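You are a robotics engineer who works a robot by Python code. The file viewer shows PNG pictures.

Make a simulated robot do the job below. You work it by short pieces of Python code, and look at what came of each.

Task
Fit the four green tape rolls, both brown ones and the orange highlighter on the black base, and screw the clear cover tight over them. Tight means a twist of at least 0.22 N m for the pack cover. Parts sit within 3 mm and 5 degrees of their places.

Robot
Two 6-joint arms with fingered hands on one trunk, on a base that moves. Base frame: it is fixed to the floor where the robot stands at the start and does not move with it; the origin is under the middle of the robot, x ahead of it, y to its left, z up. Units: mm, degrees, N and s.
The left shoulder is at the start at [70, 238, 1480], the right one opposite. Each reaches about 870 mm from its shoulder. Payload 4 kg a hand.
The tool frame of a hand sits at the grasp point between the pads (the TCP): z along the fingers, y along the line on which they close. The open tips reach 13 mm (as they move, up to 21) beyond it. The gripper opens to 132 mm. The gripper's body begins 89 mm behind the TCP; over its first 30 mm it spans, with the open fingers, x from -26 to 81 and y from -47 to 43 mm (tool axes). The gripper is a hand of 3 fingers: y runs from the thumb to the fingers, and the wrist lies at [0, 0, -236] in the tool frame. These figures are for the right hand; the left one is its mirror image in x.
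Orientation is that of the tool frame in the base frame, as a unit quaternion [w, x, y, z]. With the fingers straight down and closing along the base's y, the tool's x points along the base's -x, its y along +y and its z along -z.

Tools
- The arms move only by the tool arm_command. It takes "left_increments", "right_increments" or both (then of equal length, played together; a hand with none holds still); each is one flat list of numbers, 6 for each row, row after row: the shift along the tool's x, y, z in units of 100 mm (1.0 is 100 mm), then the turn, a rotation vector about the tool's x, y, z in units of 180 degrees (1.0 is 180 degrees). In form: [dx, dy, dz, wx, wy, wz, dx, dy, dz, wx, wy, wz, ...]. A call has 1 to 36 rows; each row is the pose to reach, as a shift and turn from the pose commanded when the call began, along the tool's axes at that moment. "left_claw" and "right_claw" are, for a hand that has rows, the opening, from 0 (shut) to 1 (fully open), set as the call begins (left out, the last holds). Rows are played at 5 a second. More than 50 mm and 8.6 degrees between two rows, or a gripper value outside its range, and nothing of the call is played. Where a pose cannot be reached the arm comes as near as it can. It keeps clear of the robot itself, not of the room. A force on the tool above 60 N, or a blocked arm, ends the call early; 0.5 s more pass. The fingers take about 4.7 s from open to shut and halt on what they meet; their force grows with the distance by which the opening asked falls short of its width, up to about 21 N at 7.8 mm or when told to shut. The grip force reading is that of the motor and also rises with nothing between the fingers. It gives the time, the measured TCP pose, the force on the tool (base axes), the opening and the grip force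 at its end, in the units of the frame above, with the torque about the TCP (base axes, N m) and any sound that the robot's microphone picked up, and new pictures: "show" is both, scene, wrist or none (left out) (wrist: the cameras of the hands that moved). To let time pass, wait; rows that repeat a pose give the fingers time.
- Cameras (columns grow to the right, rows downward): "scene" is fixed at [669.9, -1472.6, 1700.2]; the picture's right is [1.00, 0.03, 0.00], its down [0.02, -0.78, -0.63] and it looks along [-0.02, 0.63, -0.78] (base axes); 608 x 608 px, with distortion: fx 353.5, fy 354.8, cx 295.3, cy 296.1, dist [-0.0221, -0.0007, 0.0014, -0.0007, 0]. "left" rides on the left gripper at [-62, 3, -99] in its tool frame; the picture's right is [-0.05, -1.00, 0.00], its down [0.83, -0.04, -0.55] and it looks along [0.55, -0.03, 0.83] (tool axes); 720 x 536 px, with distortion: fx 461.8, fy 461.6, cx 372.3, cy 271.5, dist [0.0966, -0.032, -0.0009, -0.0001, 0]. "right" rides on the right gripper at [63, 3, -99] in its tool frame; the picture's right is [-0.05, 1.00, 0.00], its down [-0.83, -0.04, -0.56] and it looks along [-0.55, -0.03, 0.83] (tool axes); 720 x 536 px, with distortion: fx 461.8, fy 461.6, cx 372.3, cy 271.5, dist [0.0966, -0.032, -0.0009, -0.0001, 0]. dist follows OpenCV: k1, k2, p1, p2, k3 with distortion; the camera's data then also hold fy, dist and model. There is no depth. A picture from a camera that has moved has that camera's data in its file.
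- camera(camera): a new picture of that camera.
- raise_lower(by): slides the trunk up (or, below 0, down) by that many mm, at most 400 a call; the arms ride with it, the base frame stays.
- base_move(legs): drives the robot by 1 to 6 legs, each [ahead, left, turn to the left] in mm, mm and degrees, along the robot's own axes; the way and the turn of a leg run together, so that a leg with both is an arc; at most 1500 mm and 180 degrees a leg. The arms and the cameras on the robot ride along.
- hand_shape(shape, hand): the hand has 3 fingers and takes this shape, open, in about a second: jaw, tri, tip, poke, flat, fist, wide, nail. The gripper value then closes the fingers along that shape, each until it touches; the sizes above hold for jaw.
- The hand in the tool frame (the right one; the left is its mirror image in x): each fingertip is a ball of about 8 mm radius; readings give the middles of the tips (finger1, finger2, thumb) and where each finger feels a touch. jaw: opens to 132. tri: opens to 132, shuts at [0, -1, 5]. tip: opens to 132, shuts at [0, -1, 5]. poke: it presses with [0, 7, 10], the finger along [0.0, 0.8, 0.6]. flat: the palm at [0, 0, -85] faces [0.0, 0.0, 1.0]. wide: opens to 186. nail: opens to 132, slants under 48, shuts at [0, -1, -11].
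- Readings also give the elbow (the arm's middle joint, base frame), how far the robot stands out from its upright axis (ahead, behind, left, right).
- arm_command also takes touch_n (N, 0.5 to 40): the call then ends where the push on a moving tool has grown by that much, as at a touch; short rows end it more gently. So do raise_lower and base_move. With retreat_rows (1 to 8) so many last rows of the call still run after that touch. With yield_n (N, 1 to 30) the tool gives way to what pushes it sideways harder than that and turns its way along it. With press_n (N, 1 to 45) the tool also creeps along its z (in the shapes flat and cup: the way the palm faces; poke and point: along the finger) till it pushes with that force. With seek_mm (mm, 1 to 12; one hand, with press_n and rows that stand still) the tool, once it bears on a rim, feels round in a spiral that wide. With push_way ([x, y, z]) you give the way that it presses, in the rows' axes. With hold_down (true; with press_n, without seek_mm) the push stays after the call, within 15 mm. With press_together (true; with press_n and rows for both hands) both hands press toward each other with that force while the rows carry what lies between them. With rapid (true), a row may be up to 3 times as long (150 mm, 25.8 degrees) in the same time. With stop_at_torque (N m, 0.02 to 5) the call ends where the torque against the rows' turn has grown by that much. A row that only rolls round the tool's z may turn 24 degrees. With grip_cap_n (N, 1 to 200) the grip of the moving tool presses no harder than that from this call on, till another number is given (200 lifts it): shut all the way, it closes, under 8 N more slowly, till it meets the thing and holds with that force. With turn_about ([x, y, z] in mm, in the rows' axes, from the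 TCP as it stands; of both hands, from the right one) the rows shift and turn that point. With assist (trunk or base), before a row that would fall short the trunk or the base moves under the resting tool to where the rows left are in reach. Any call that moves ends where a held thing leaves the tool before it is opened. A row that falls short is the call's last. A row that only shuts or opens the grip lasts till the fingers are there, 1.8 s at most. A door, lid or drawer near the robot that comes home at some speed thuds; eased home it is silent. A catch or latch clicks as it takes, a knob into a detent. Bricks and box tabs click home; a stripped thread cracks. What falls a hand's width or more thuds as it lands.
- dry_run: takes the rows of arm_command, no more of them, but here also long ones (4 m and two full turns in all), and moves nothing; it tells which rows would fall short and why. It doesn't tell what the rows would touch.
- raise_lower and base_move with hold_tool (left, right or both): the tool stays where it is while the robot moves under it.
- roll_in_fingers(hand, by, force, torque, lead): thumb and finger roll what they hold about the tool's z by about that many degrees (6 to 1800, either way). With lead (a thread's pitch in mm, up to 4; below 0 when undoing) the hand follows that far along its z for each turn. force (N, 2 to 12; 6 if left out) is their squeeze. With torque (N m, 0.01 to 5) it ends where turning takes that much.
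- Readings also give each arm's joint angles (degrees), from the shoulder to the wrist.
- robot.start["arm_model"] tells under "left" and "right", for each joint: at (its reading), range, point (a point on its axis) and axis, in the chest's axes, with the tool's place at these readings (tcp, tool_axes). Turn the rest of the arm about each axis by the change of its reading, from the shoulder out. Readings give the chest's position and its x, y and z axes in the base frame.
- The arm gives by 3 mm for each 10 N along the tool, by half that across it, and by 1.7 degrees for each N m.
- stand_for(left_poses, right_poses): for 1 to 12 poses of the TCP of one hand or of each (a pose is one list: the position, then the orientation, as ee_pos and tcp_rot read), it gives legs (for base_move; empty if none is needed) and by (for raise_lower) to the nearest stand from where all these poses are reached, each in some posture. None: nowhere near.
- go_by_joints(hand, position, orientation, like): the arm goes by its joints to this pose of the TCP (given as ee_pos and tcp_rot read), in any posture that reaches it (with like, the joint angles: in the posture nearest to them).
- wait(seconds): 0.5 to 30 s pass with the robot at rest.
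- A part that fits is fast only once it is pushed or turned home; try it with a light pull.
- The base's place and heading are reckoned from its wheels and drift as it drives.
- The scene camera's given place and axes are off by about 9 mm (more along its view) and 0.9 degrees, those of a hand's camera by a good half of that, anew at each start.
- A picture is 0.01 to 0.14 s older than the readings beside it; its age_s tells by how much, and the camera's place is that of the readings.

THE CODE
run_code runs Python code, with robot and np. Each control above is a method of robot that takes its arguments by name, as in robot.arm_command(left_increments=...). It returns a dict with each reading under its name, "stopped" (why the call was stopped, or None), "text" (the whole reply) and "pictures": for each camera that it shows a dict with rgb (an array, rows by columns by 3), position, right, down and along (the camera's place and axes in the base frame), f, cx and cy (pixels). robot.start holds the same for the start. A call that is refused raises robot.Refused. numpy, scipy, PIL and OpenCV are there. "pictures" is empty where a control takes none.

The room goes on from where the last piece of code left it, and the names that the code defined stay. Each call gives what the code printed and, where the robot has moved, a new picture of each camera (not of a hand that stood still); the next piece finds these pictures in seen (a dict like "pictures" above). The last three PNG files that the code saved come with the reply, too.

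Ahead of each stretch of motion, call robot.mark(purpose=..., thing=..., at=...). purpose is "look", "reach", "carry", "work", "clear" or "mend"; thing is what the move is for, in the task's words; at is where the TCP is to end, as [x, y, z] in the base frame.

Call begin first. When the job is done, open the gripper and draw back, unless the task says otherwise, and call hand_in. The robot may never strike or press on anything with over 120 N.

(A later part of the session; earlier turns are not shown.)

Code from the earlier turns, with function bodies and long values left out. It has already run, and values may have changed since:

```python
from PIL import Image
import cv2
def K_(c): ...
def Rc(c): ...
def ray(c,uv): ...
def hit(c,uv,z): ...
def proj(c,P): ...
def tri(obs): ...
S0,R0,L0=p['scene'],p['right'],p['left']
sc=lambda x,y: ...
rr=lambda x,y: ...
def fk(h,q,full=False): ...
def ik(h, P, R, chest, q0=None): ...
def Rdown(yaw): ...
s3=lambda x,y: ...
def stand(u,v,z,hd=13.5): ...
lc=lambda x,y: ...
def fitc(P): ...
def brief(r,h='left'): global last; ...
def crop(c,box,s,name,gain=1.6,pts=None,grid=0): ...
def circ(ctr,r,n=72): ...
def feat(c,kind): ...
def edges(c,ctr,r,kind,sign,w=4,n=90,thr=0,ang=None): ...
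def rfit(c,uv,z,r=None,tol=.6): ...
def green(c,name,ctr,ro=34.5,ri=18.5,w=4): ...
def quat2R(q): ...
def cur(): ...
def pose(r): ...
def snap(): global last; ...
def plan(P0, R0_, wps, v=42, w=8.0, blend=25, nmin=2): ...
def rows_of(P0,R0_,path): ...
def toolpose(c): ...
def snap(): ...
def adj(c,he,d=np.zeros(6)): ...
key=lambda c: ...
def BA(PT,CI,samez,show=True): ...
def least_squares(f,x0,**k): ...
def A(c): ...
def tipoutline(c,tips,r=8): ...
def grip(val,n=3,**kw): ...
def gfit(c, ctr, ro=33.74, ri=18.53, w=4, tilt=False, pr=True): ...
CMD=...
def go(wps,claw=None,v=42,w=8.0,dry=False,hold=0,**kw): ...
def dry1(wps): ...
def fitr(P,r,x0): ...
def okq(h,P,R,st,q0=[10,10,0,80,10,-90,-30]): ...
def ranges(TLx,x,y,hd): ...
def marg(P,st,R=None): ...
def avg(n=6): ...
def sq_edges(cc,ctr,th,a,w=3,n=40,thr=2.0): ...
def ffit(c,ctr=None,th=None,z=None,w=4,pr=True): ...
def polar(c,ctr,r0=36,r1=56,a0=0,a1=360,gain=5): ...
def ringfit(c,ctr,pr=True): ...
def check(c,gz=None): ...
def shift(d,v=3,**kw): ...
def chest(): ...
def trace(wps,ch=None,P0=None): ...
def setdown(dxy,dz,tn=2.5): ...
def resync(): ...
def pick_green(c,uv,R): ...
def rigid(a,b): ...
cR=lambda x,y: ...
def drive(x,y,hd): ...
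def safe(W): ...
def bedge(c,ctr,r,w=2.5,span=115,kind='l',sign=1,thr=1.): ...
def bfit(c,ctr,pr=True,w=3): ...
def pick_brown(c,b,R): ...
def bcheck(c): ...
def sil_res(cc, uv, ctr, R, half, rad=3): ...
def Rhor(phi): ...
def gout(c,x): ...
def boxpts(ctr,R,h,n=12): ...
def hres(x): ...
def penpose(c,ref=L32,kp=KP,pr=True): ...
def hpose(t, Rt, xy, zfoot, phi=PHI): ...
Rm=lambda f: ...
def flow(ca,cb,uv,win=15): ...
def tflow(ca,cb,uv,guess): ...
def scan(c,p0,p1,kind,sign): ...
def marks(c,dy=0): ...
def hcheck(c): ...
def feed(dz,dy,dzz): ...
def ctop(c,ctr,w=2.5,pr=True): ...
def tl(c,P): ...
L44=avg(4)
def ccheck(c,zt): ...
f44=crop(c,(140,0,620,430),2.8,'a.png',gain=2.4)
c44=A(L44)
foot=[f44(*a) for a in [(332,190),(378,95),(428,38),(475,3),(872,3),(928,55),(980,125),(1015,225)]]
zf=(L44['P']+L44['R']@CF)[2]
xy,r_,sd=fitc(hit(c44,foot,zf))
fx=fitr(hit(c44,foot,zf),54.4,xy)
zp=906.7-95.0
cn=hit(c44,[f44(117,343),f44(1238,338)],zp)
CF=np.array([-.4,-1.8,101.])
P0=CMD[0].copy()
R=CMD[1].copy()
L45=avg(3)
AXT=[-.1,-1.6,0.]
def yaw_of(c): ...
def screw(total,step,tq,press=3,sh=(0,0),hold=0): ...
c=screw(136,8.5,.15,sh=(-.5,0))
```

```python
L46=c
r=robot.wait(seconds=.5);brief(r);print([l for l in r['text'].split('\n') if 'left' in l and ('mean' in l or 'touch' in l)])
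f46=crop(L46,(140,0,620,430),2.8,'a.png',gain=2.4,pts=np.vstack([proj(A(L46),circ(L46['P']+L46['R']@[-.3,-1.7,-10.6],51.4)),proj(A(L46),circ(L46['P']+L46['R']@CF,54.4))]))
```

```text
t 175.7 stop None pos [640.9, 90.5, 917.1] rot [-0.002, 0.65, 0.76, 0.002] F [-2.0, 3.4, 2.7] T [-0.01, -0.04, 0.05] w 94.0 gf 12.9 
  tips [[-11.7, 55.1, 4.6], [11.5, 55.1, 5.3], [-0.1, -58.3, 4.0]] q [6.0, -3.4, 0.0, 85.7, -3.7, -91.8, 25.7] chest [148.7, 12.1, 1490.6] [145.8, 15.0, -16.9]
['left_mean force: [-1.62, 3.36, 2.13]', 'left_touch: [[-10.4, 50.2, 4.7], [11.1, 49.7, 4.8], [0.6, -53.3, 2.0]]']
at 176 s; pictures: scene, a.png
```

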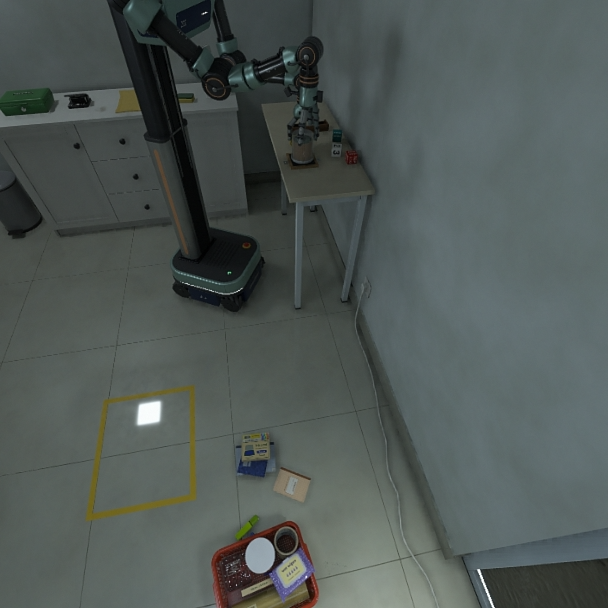

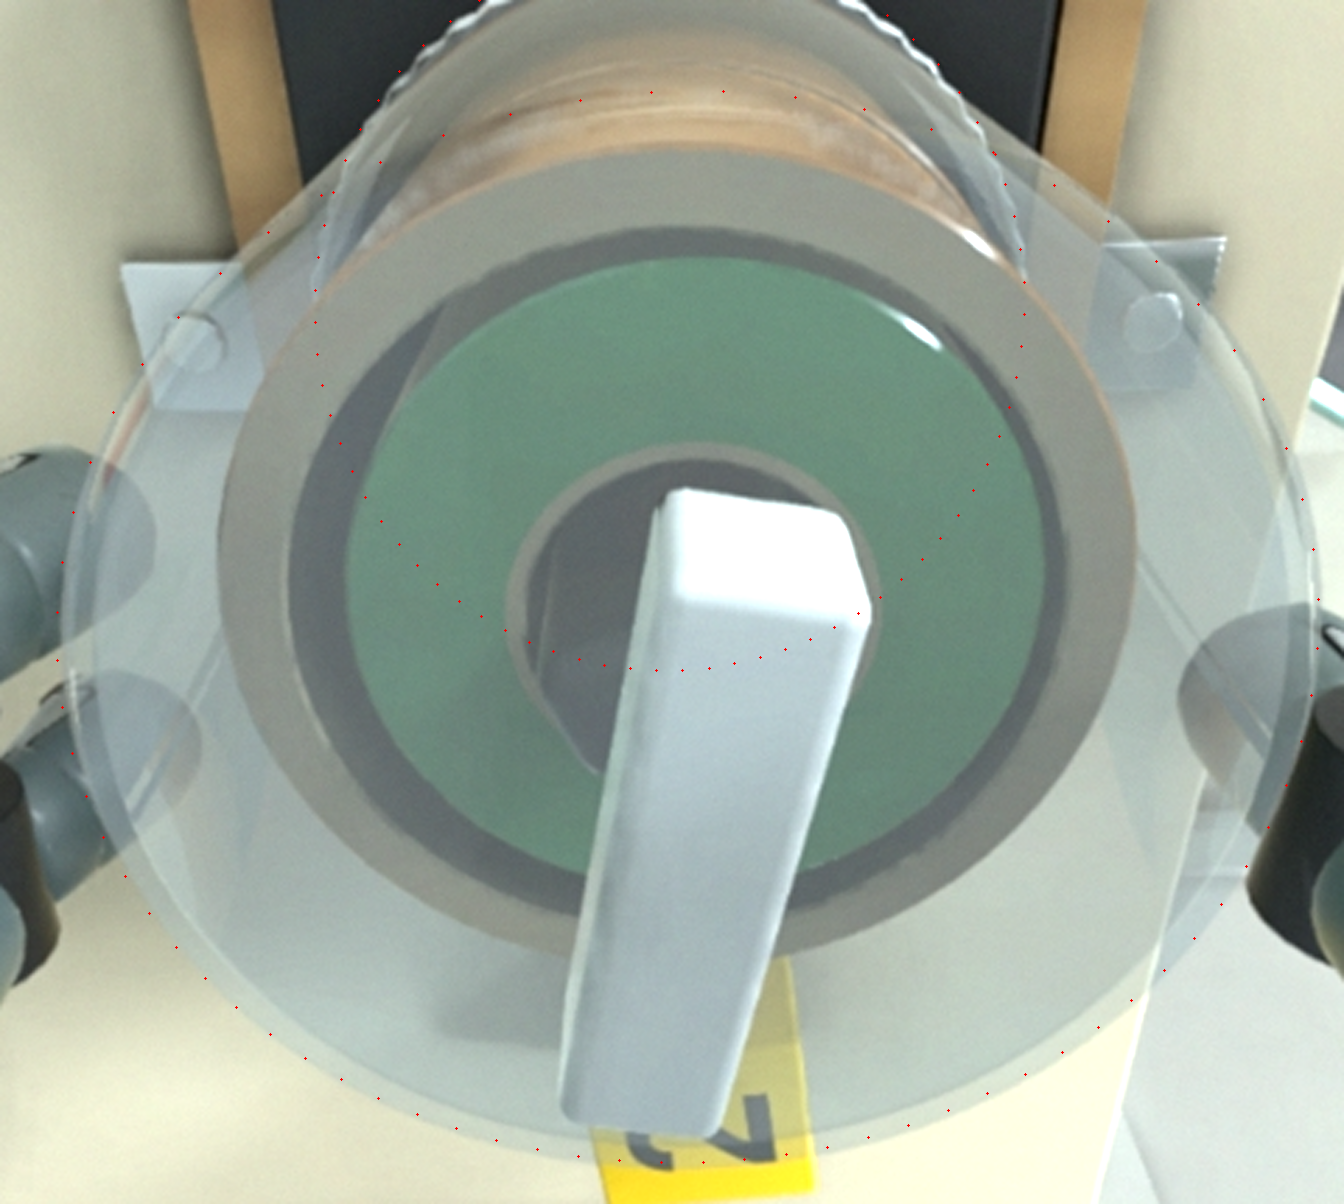

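```python
AXT=[0.,-1.7,0.]
c=screw(187,7.5,.12,sh=(.8,-.3));L47=c
```

```text
t 181.1 stop None pos [637.1, 88.1, 916.8] rot [0.0, 0.72, -0.694, -0.002] F [0.9, -3.1, 1.8] T [0.0, -0.1, 0.02] w 94.0 gf 12.7 
  tips [[-11.7, 55.1, 4.6], [12.3, 53.9, 5.1], [-0.1, -58.3, 4.0]] q [5.3, -3.8, 0.0, 86.2, -4.0, -91.6, -161.1] chest [150.5, 11.0, 1491.0] [145.8, 15.0, -16.9]
  >> ['left_touch: [[-9.7, 49.5, 4.3], [10.7, 49.1, 4.7], [-0.2, -53.1, 1.7]]', "left joints allow a turn about the tool's z of: [10.0, -330.0]"]
same pose [0. 0. 0.] img diff 6.600855963239359
yaw 92.0 [636.88  88.63 915.81]
brown [639.17  90.75 906.94] tool [-2.01 -2.38  8.88] 115 0.09 | free [639.18  90.72 906.86] [-0.04  0.47] 0.09
foot - ring centre [-0.16 -0.32] above plate 2.8772975576514455 tool [-0.98 -1.79  8.88]
at 181 s; pictures: scene, left
```

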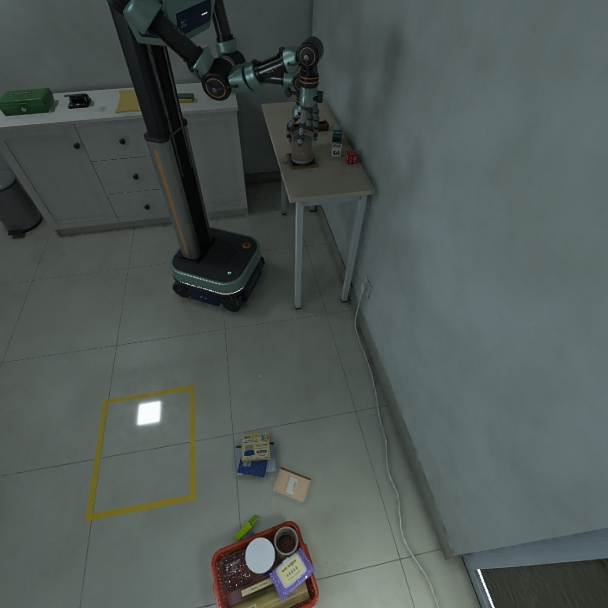

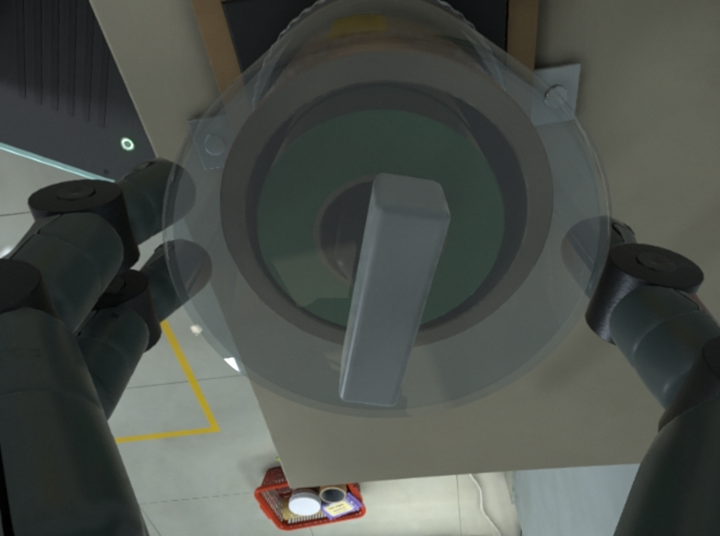

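```python
grip(.92,n=1)
c=avg(2);L48=c;k,e=ctop(c,c['P']+c['R']@[-.3,-1.7,-10.6],w=2);kt=tl(c,k)
back=288;n=13
ang=back*np.r_[np.cumsum(np.r_[.55,np.ones(n-1),.55])]/(n+.1)
r=robot.arm_command(left_increments=[float(v_) for a in ang for v_ in (0,0,0,0,0,-a/180)]);brief(r);resync()
c=avg(3);L49=c;k,e=ctop(c,k,w=2.5);ccheck(c,8.9)
crop(c,(140,0,620,430),2.8,'a.png',gain=2.4,pts=proj(A(c),circ(k,51.3)))
```

```text
t 182.4 stop None pos [637.9, 90.1, 914.7] rot [-0.002, 0.721, -0.693, -0.003] F [0.0, 0.6, 0.0] T [0.01, 0.0, -0.02] w 120.0 gf 0.1 
  tips [[-12.4, 69.7, 5.9], [12.1, 68.6, 4.8], [0.1, -70.4, 4.9]] q [5.5, -3.8, 0.0, 86.0, -4.1, -91.6, -160.9] chest [151.5, 11.6, 1490.2] [145.8, 15.0, -16.9]
[]
same pose [0. 0. 0.] img diff 1.7553828081813156
cover top [639.89  87.9 ] 51.1 0.11 50 tool [  2.21  -1.47 -10.61]
t 185.7 stop None pos [638.0, 90.5, 915.3] rot [-0.002, -0.176, 0.984, 0.002] F [-0.2, 0.3, -0.2] T [0.02, -0.03, 0.0] w 120.1 gf 0.1 
  tips [[-12.4, 69.7, 5.9], [12.1, 68.6, 4.8], [0.1, -70.4, 4.9]] q [5.6, -3.6, 0.0, 85.9, -3.7, -91.7, 127.1] chest [151.6, 11.5, 1490.2] [145.8, 15.0, -16.9]
same pose [0. 0. 0.] img diff 2.2413021697070206
cover top [635.17  87.84] 50.7 0.13 26 tool [ 3.61 -1.49 -9.76]
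brown [638.34  90.46 907.42] tool [-0.34 -0.19  8.51] 107 0.07 | free [638.34  90.44 907.41] [ 0.18 -0.07] 0.06
foot - ring centre [ 0.69 -0.22] above plate 2.5032491942515662 tool [ 0.54 -0.99  8.51]
at 186 s; pictures: scene, left, a.png
```

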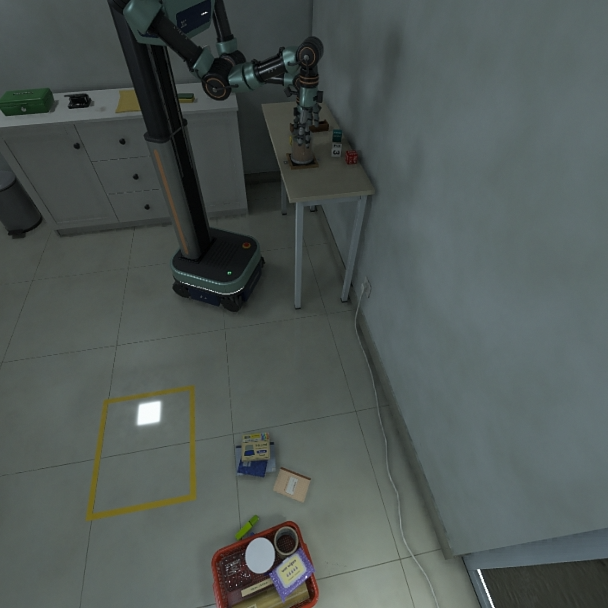

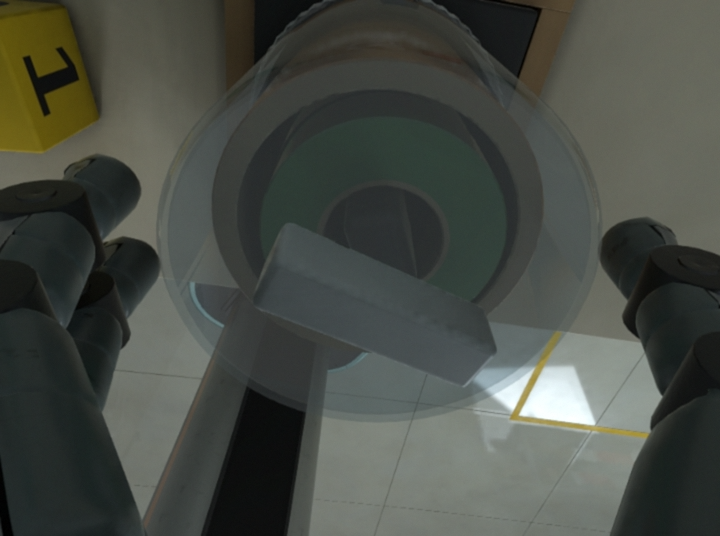

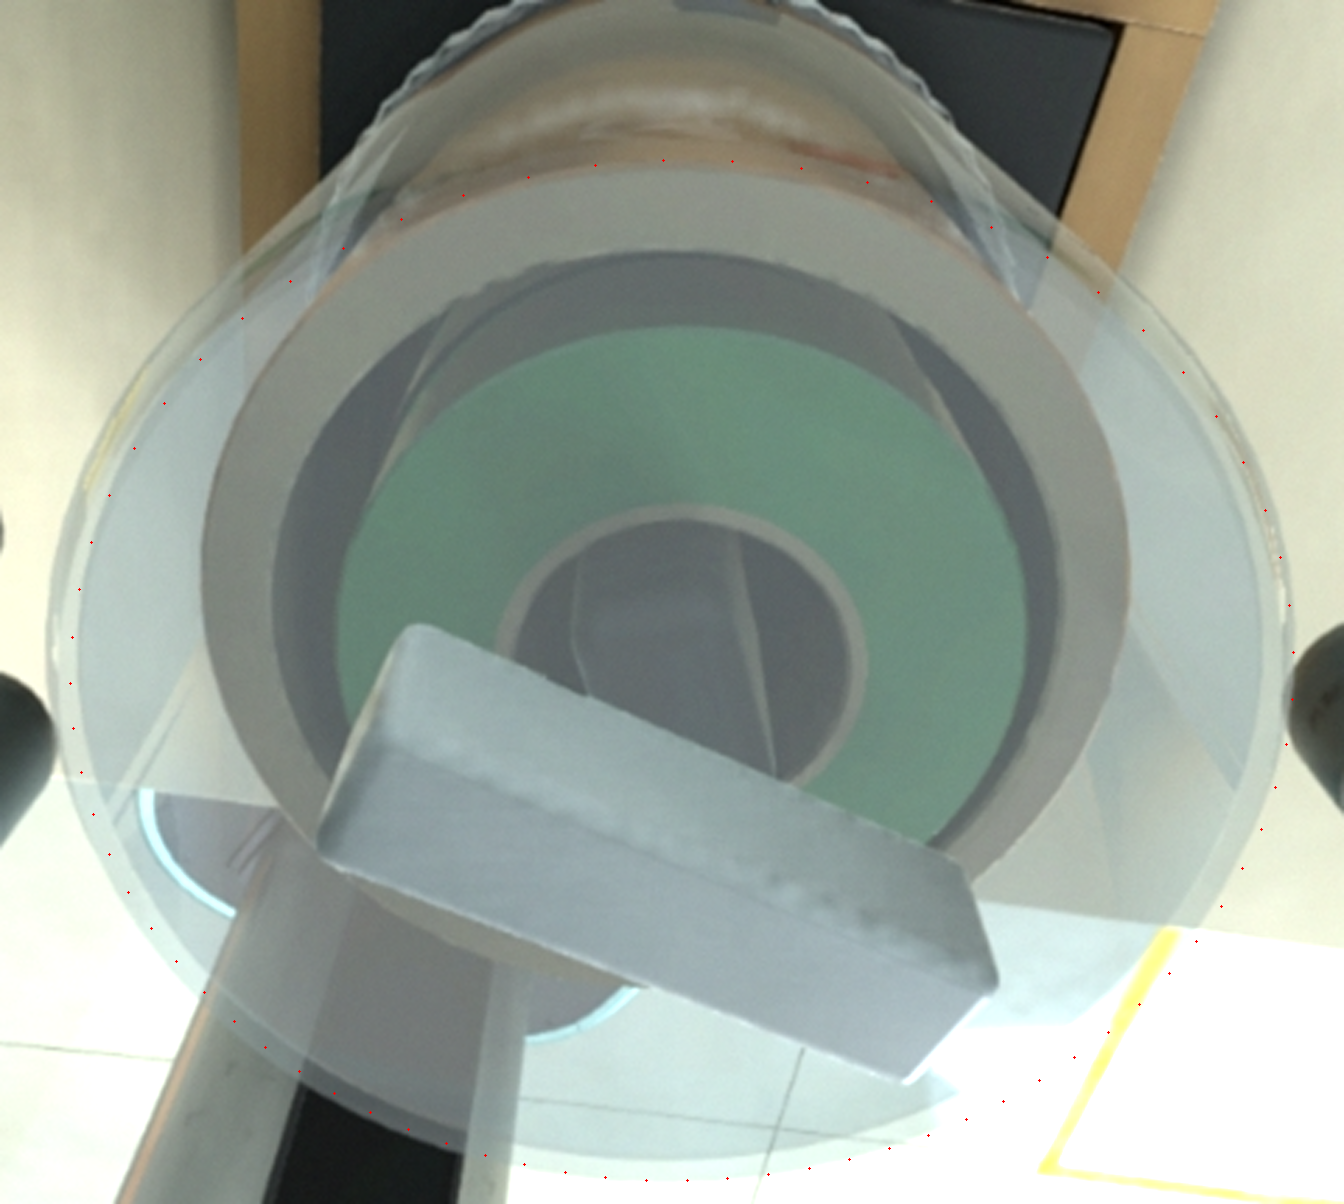

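```python
pts=[f46(*a) for a in [(47,630),(1295,630),(680,1182),(118,400),(1200,360),(200,995),(75,820),(1240,850),(450,1146)]]
z=L49['P'][2]+10.6;xy,r_,sd=fitc(hit(A(L49),pts,z));kt=tl(L49,np.r_[xy,z]);print(kt,r_,sd)
d=np.clip([kt[0]-.2,kt[1]+1.7,0],-2,2)
go([(CMD[0]+CMD[1]@d,CMD[1].copy())],v=3,claw=0,grip_cap_n=13,hold=6)
c=avg(2);ccheck(c,8.6);print(last['left_finger_force'])
crop(c,(140,0,620,430),2.8,'a.png',gain=2.4,pts=proj(A(c),circ(c['P']+c['R']@[.2,-1.7,-10.6],51.3)))
```

```text
[  1.98  -0.44 -10.59] 51.6 0.39
t 187.3 stop None pos [636.4, 90.6, 916.2] rot [-0.002, -0.174, 0.985, 0.001] F [-0.8, -0.8, 0.4] T [0.0, -0.01, 0.03] w 96.7 gf 13.2 
  tips [[-12.3, 55.5, 4.5], [12.2, 55.3, 4.9], [0.0, -58.8, 4.6]] q [5.1, -3.7, 0.0, 86.5, -3.7, -91.7, 126.9] chest [151.3, 11.5, 1490.2] [145.8, 15.0, -16.9]
  >> ['left_mean force: [-0.18, 0.19, 0.31]', 'left_touch: [[-11.7, 50.2, 4.7], [10.4, 48.9, 5.4], [-0.4, -53.1, 3.8]]']
  at [635.8   91.27 915.03] off [-0.09  0.2  -0.6 ] [-0.09  0.08 -0.25]
same pose [0. 0. 0.] img diff 1.9841962064676617
brown [639.19  91.12 906.05] tool [-3.18 -1.33  8.96] 112 0.07 | free [639.17  91.1  906.01] [0.36 0.06] 0.06
foot - ring centre [-2.48 -0.22] above plate 2.9802610964478617 tool [-2.31 -2.13  8.97]
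13.2
at 187 s; pictures: scene, left, a.png
```

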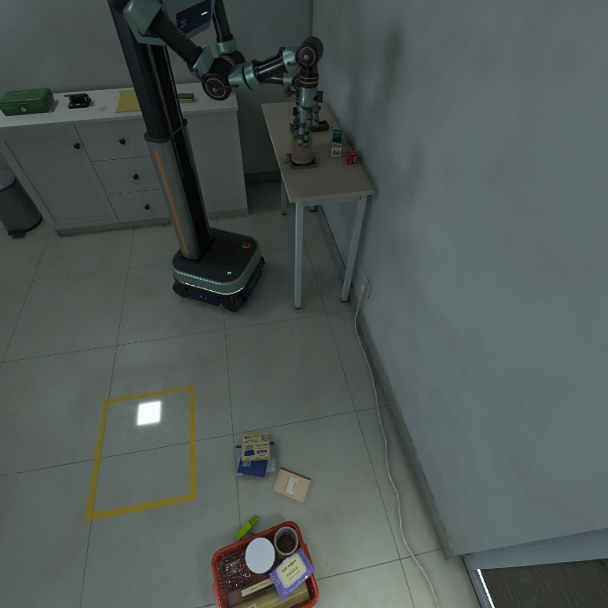

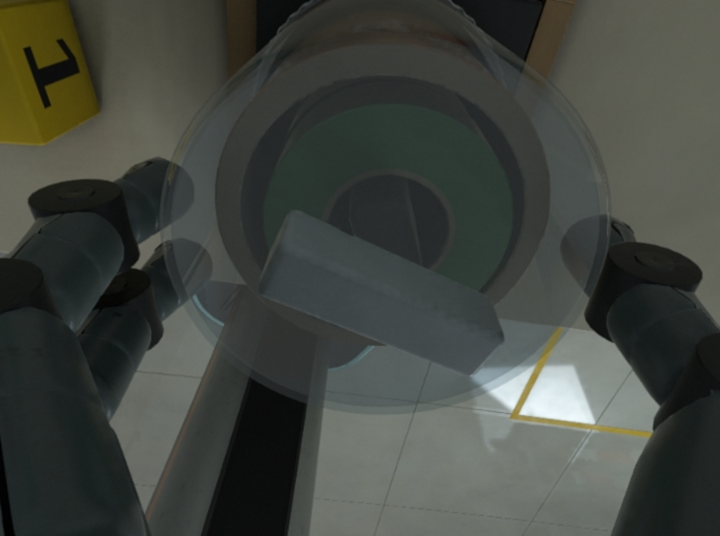

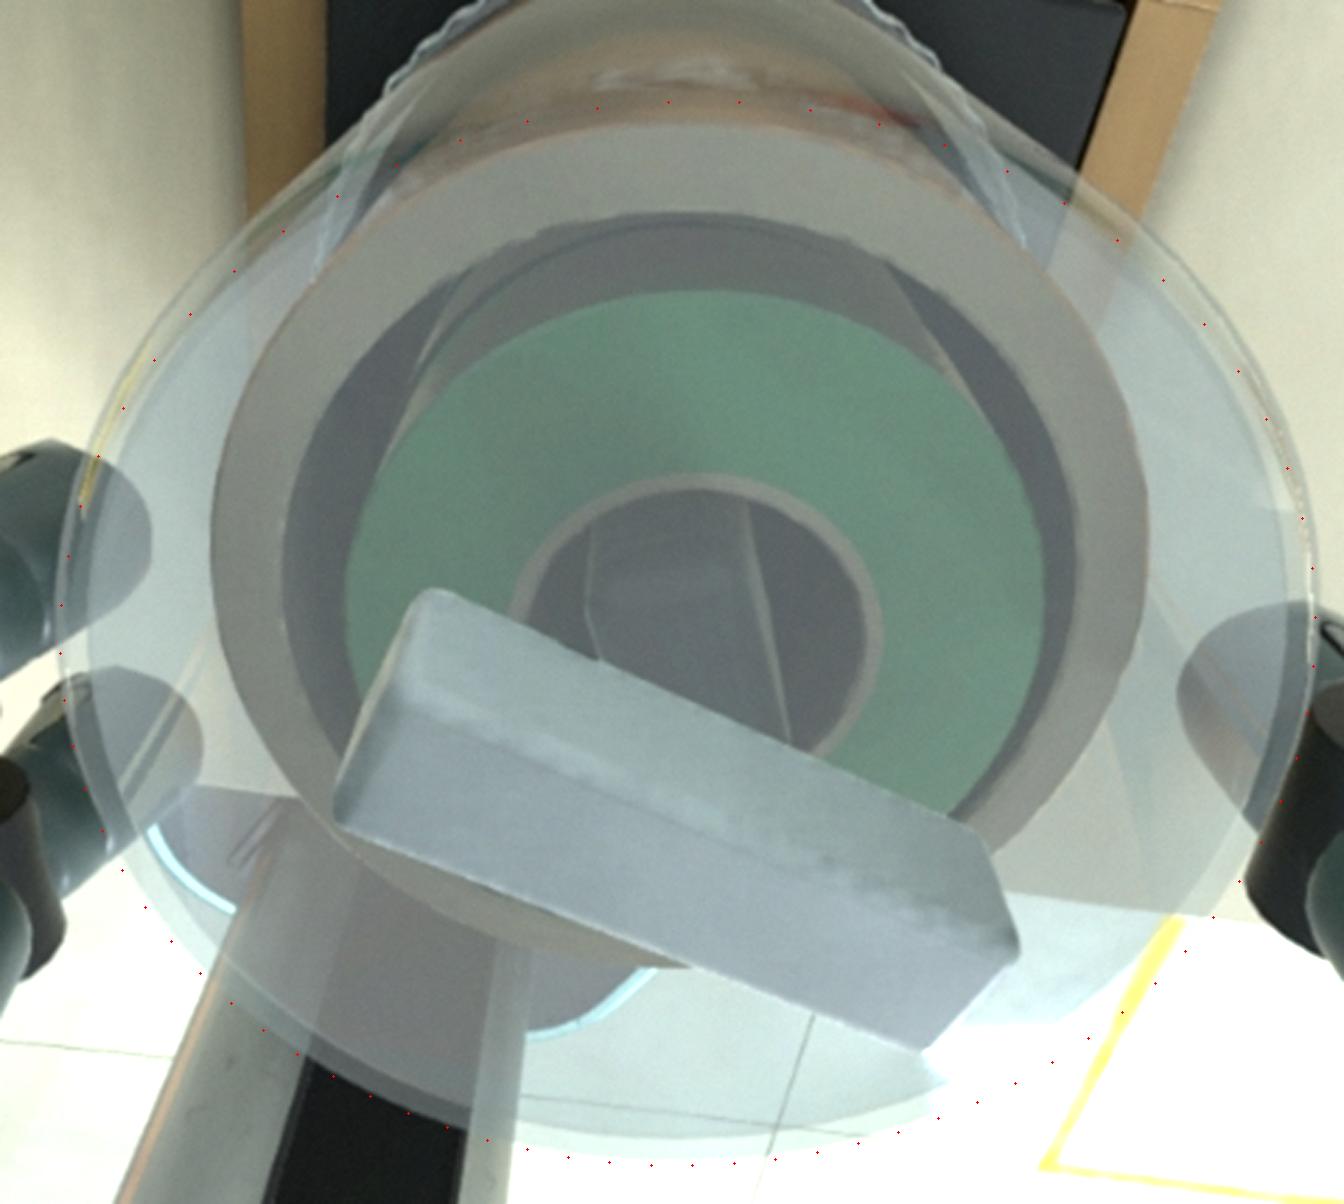

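```python
AXT=[-.5,-1.7,0.];L50=c
c=screw(250,7,.10);L51=c
```

```text
t 193.8 stop stopped in row 30 (left hand): the torque grew by the amount asked; the commanded pose is now the measured one pos [640.6, 88.4, 913.8] rot [0.002, 1.0, 0.015, 0.002] F [2.5, 0.5, 0.2] T [-0.07, 0.02, -0.2] w 96.4 gf 12.5 
  tips [[-11.5, 54.3, 5.1], [11.7, 54.3, 5.0], [0.0, -59.8, 4.7]] q [5.7, -3.7, 0.0, 85.5, -3.6, -90.8, -71.4] chest [152.0, 11.9, 1490.2] [145.8, 15.0, -16.9]
  >> ['left_touch: [[-11.4, 49.6, 5.5], [10.0, 49.0, 4.2], [-0.2, -52.9, 2.5]]', "left joints allow a turn about the tool's z of: [100.0, -240.0]", 'stopped in row 30 (left hand): the torque grew by the amount asked; the commanded pose is now the measured one']
same pose [0. 0. 0.] img diff 8.524037797125484
yaw -178.4 [640.24  88.96 913.53]
brown [638.2   91.03 906.74] tool [-2.02 -2.15  6.78] 106 0.1 | free [638.27  91.   906.6 ] [-0.67 -0.28] 0.08
foot - ring centre [2.7  0.48] above plate 0.792597745542821 tool [-2.6  -1.11  6.78]
at 194 s; pictures: scene, left
```

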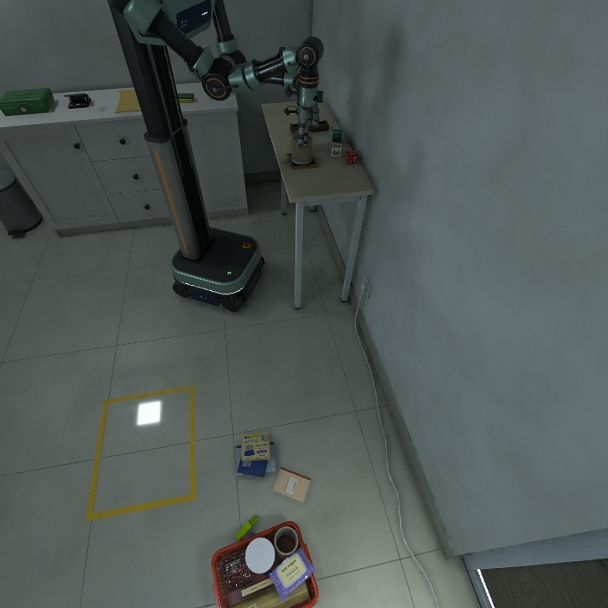

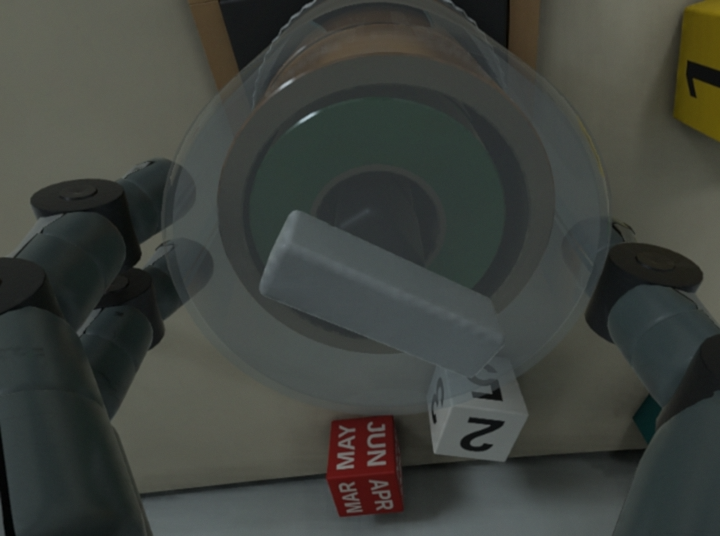

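```python
def tight(total,tq):
    n=max(2,int(np.ceil(total/1.2)));rows=[]
    for i in list(range(1,n+1))+[n]: rows+=[0.,0.,0.,0.,0.,total*i/n/180]
    r=robot.arm_command(left_increments=rows,turn_about=AXT,stop_at_torque=tq);brief(r)
    print('  >>',[l for l in r['text'].split('\n') if not l.startswith(('right_','clock','chest','trunk','robot x','stands','left joints')) and (not l.startswith('left_') or 'mean' in l)])
    return r['left_ft_torque'][2]
tz=tight(3,.55)
```

```text
t 194.8 stop None pos [639.1, 87.6, 913.6] rot [0.0, 1.0, -0.007, 0.004] F [2.6, 1.0, -0.3] T [-0.2, -0.04, 0.22] w 96.4 gf 13.0 
  tips [[-11.5, 54.3, 5.1], [11.7, 54.3, 5.0], [0.0, -59.8, 4.7]] q [5.4, -4.0, 0.0, 85.9, -4.3, -90.7, -73.8] chest [151.3, 12.6, 1488.9] [145.8, 15.0, -16.9]
  >> []
at 195 s; pictures: scene
```

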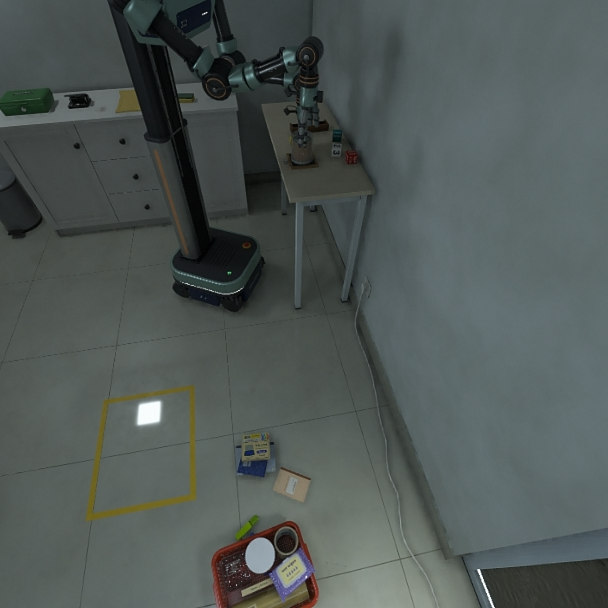

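```python
for i in range(6):
    tz=tight(1.5 if i==0 else 2.5,max(.06,.36-tz))
    if tz>=.31 or last['stopped']: break
```

```text
t 195.4 stop None pos [638.9, 87.7, 913.7] rot [0.001, 1.0, -0.017, 0.004] F [2.7, 0.4, 0.2] T [-0.05, -0.02, 0.26] w 96.4 gf 12.9 
  tips [[-11.5, 54.3, 5.1], [12.6, 53.9, 5.8], [0.0, -59.8, 4.7]] q [5.3, -3.9, 0.0, 86.0, -3.9, -90.6, -75.0] chest [151.2, 12.5, 1488.9] [145.8, 15.0, -16.9]
  >> []
t 196.4 stop None pos [639.1, 87.6, 913.5] rot [0.001, 0.999, -0.041, 0.005] F [2.5, 0.9, 0.6] T [-0.03, -0.01, 0.27] w 96.4 gf 13.4 
  tips [[-11.5, 54.3, 5.1], [12.6, 53.9, 5.8], [0.0, -59.8, 4.7]] q [5.4, -3.8, 0.0, 85.9, -3.8, -90.6, -77.7] chest [151.1, 12.6, 1488.9] [145.8, 15.0, -16.9]
  >> []
t 197.2 stop None pos [639.0, 87.6, 913.5] rot [0.001, 0.998, -0.061, 0.005] F [1.7, 0.8, -0.9] T [0.02, -0.04, 0.31] w 96.4 gf 13.3 
  tips [[-11.5, 54.3, 5.1], [12.6, 53.9, 5.8], [0.0, -59.8, 4.7]] q [5.3, -3.9, 0.0, 85.9, -3.8, -90.6, -80.1] chest [151.2, 12.6, 1488.9] [145.8, 15.0, -16.9]
  >> []
at 197 s; pictures: scene, left
```

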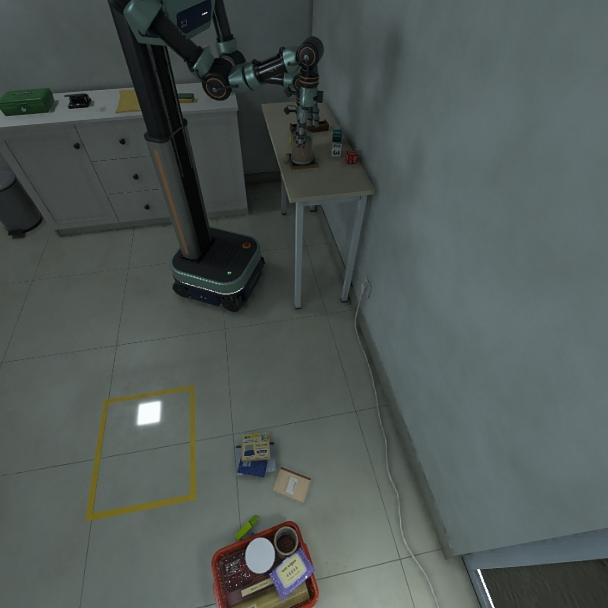

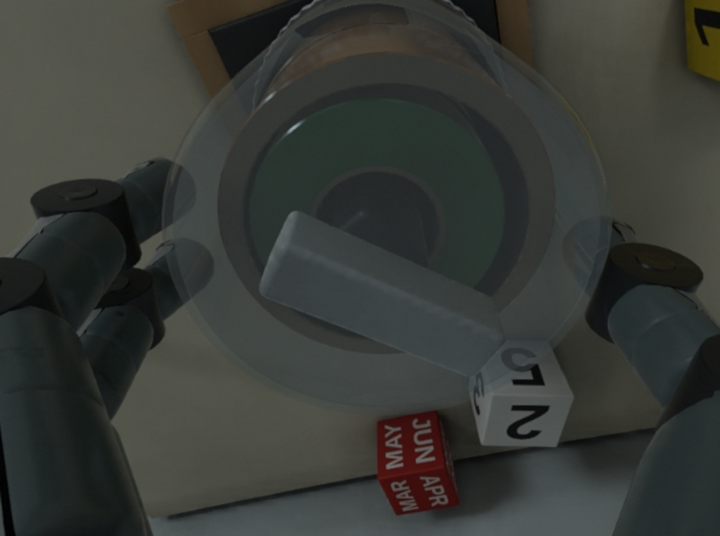

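```python
tz=tight(2.5,.09)
r=robot.wait(seconds=.5);brief(r);print([l for l in r['text'].split('\n') if 'left' in l and 'mean' in l])
if min(tz,r['left_ft_torque'][2])>.27:
    robot.mark(purpose='clear',thing='clear cover',at=[610,170,1030])
    r=grip(.96,n=1);resync();L52=avg(3)
    print([l for l in r['text'].split('\n') if not l.startswith(('left_','right_'))])
```

```text
t 198.1 stop None pos [638.9, 87.6, 913.5] rot [0.002, 0.997, -0.082, 0.003] F [2.5, 0.1, -0.5] T [0.0, -0.06, 0.39] w 95.9 gf 13.0 
  tips [[-11.5, 54.3, 5.1], [12.5, 53.5, 5.2], [0.0, -59.8, 4.7]] q [5.3, -3.9, 0.0, 86.0, -3.9, -90.6, -82.5] chest [151.2, 12.5, 1488.9] [145.8, 15.0, -16.9]
  >> []
t 198.6 stop None pos [638.9, 87.6, 913.5] rot [0.002, 0.997, -0.082, 0.003] F [3.4, 1.0, 0.1] T [-0.05, -0.04, 0.32] w 95.9 gf 13.3 
  tips [[-11.5, 54.3, 5.1], [12.5, 53.5, 5.2], [0.0, -59.8, 4.7]] q [5.3, -3.9, 0.0, 86.0, -3.9, -90.6, -82.5] chest [151.2, 12.5, 1488.9] [145.8, 15.0, -16.9]
['left_mean force: [2.81, -0.06, 0.26]']
t 200.0 stop None pos [639.3, 87.3, 913.9] rot [0.0, 0.996, -0.087, 0.004] F [0.0, 0.3, 0.1] T [0.02, -0.02, 0.01] w 126.4 gf 0.1 
  tips [[-11.9, 70.9, 5.1], [12.8, 72.1, 5.6], [0.2, -73.0, 3.6]] q [5.3, -3.9, 0.0, 85.9, -3.9, -90.7, -83.1] chest [150.6, 12.7, 1489.6] [145.7, 15.0, -16.9]
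[]
same pose [0. 0. 0.] img diff 3.683115671641791
['clock: 200.0', "left joints allow a turn about the tool's z of: [90.0, -250.0]", 'trunk travel left (down, up): [-936.0, 4.0]', 'robot x, y, heading: [145.7, 15.0, -16.9]', 'stands out: [614.0, 264.0, 297.0, 305.0]', 'chest position: [150.6, 12.7, 1489.6]', 'chest axes: [[0.958, -0.2867, -0.0026], [0.2867, 0.958, -0.0003], [0.0025, -0.0004, 1.0]]']
at 200 s; pictures: scene, left
```

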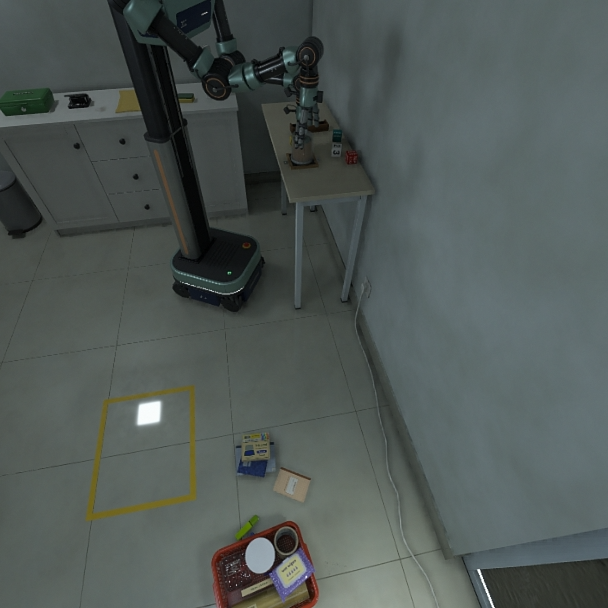

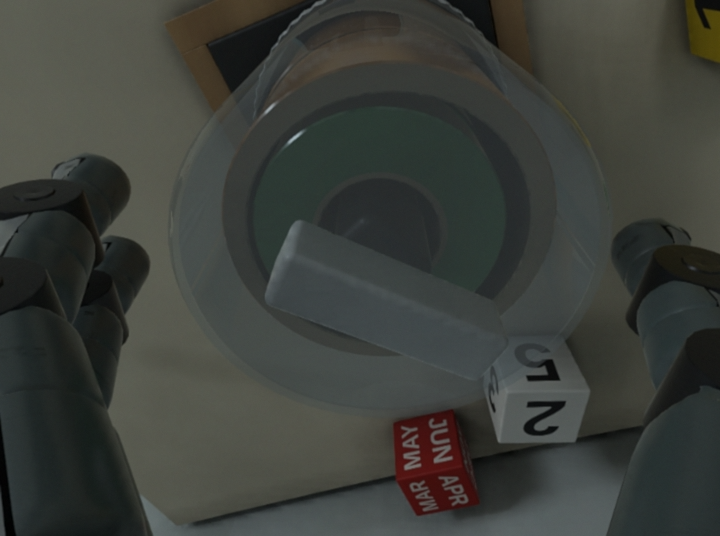

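```python
R=CMD[1].copy()
W=[(CMD[0]+[0,2,65],R),((570,150,1015),R)]
if safe(W): go(W,claw=1.0)
L53=avg(4);c=L53
b=bfit(c,[638.5,90.5,906],w=3);print('brown-green')
cc=A(c);e=edges(cc,b+[-1.2,-2.2,.3],33.7,'g',-1,w=2,thr=1.,n=120);print(rfit(cc,e,b[2]+.3,33.7,.3)[0])
try: x=ffit(c);print(b-x[:3])
except Exception as ex: print(ex)
crop(c,(100,0,500,400),3,'a.png',gain=2.3)
S=robot.camera(camera='scene')['pictures']['scene']
Image.fromarray(np.clip(np.hstack([cv2.resize(k['rgb'][85:205,255:385],None,fx=6,fy=6,interpolation=cv2.INTER_CUBIC) for k in (S0,S)])*1.7,0,255).astype(np.uint8)).save('b.png')
```

```text
t 201.7 stop None pos [571.1, 146.6, 1014.7] rot [0.001, 0.996, -0.087, 0.005] F [0.2, 1.1, -0.5] T [0.0, -0.02, -0.01] w 130.7 gf 0.0 
  tips [[-11.8, 74.6, 5.1], [11.3, 74.1, 5.1], [0.1, -75.4, 4.1]] q [-7.5, 3.5, 0.0, 118.0, 3.7, -109.9, -81.6] chest [150.4, 13.0, 1489.6] [145.8, 15.0, -16.9]
  at [ 571.5   146.87 1013.43] off [ 1.5  -3.13 -1.57] [-0.01 -0.09  0.12]
same pose [0. 0. 0.] img diff 4.9950568338861245
brown [638.72  91.13 907.7 ] tool [ 74.76  43.35 106.47] 112 0.09 | free [638.72  91.14 907.7 ] [0.12 0.26] 0.08
brown-green
(array([637.27,  89.08]), np.float64(33.5), np.float64(0.13))
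frame [638.42  90.78 811.24  13.52 107.6 ] n [ 6 35 39  9] rms 0.07
[ 0.3   0.35 96.46]
at 202 s; pictures: scene, left, a.png, b.png
```

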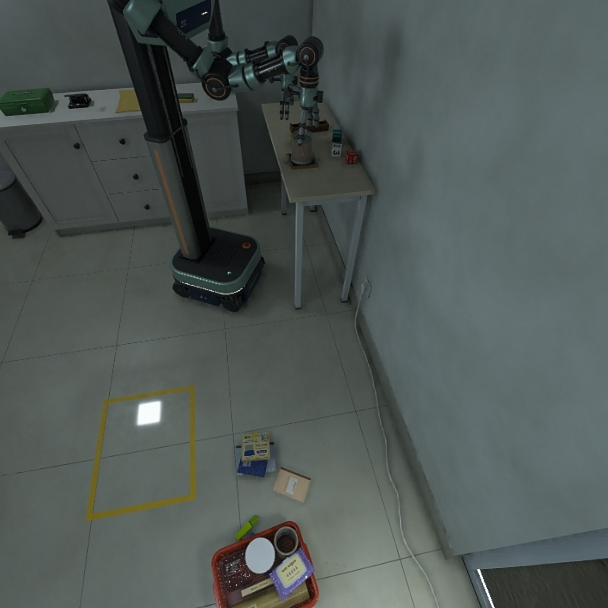

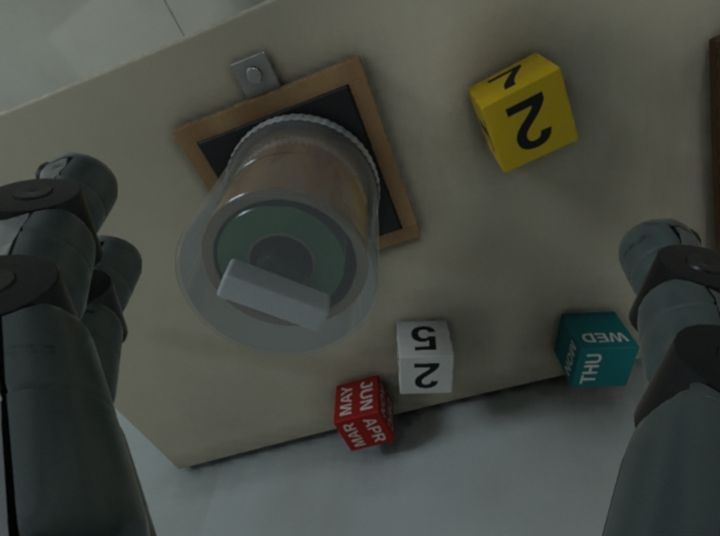

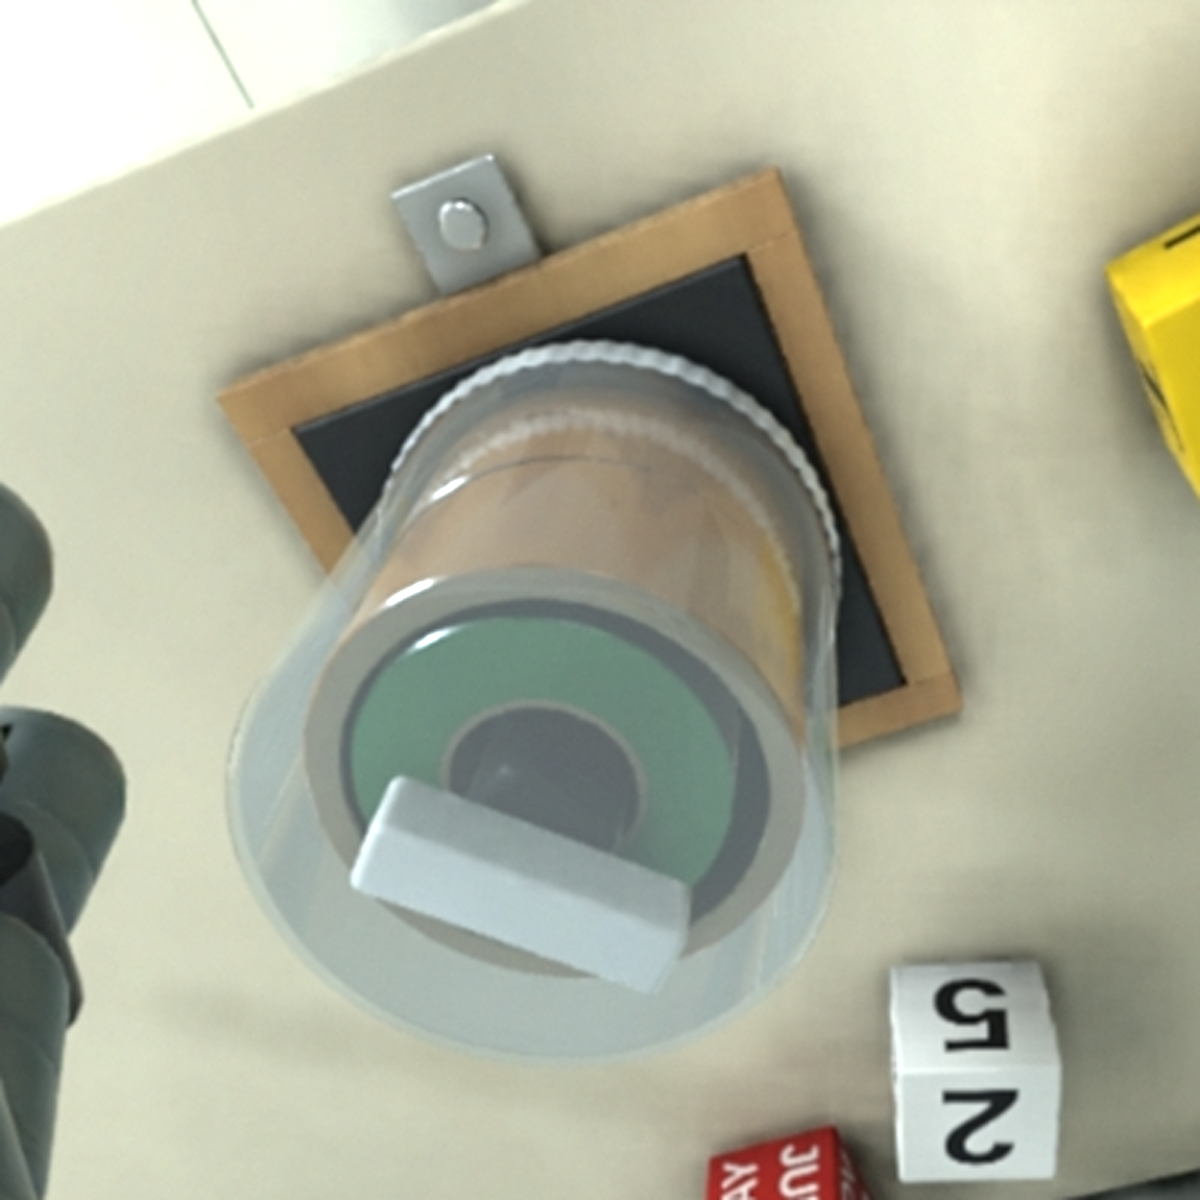

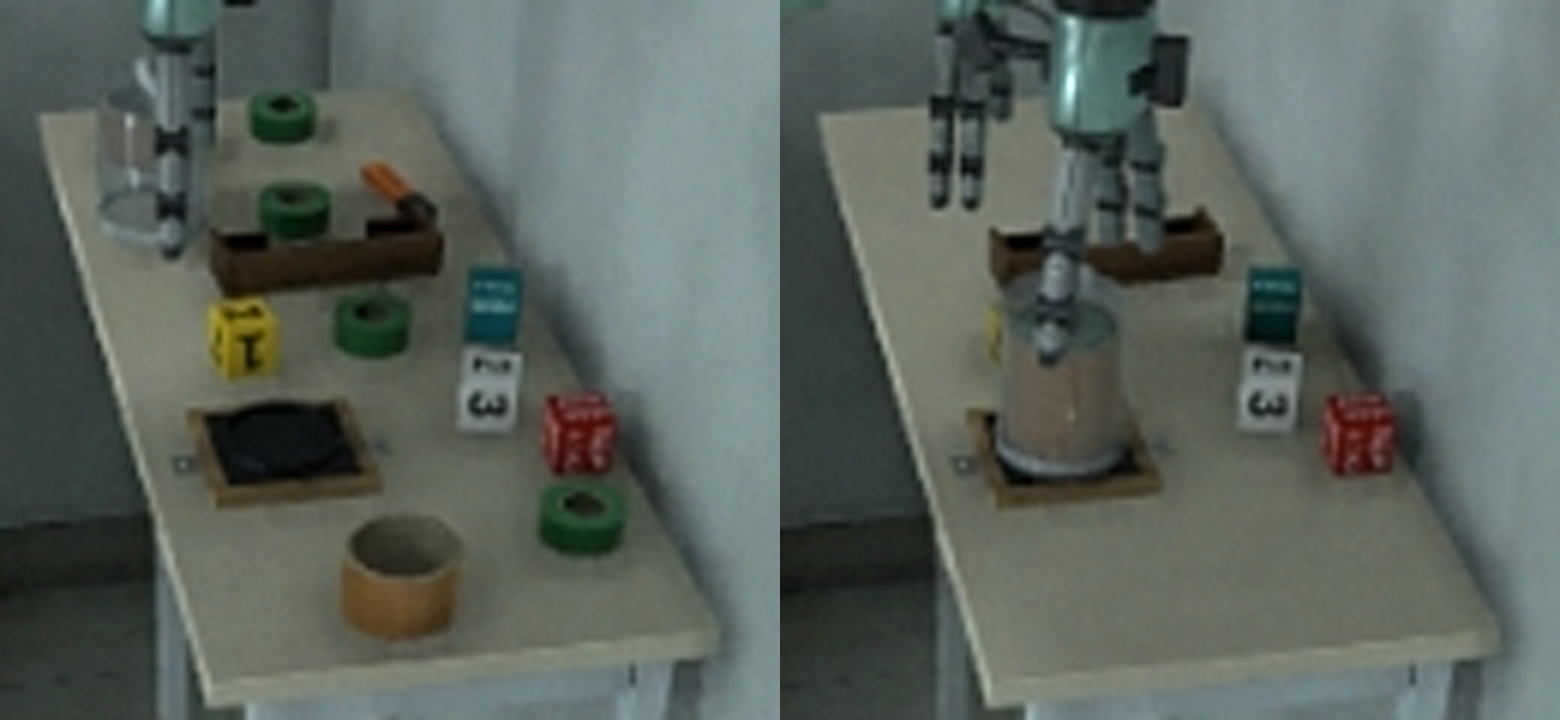

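Request:
hand_in()

```text
Handed in.
```

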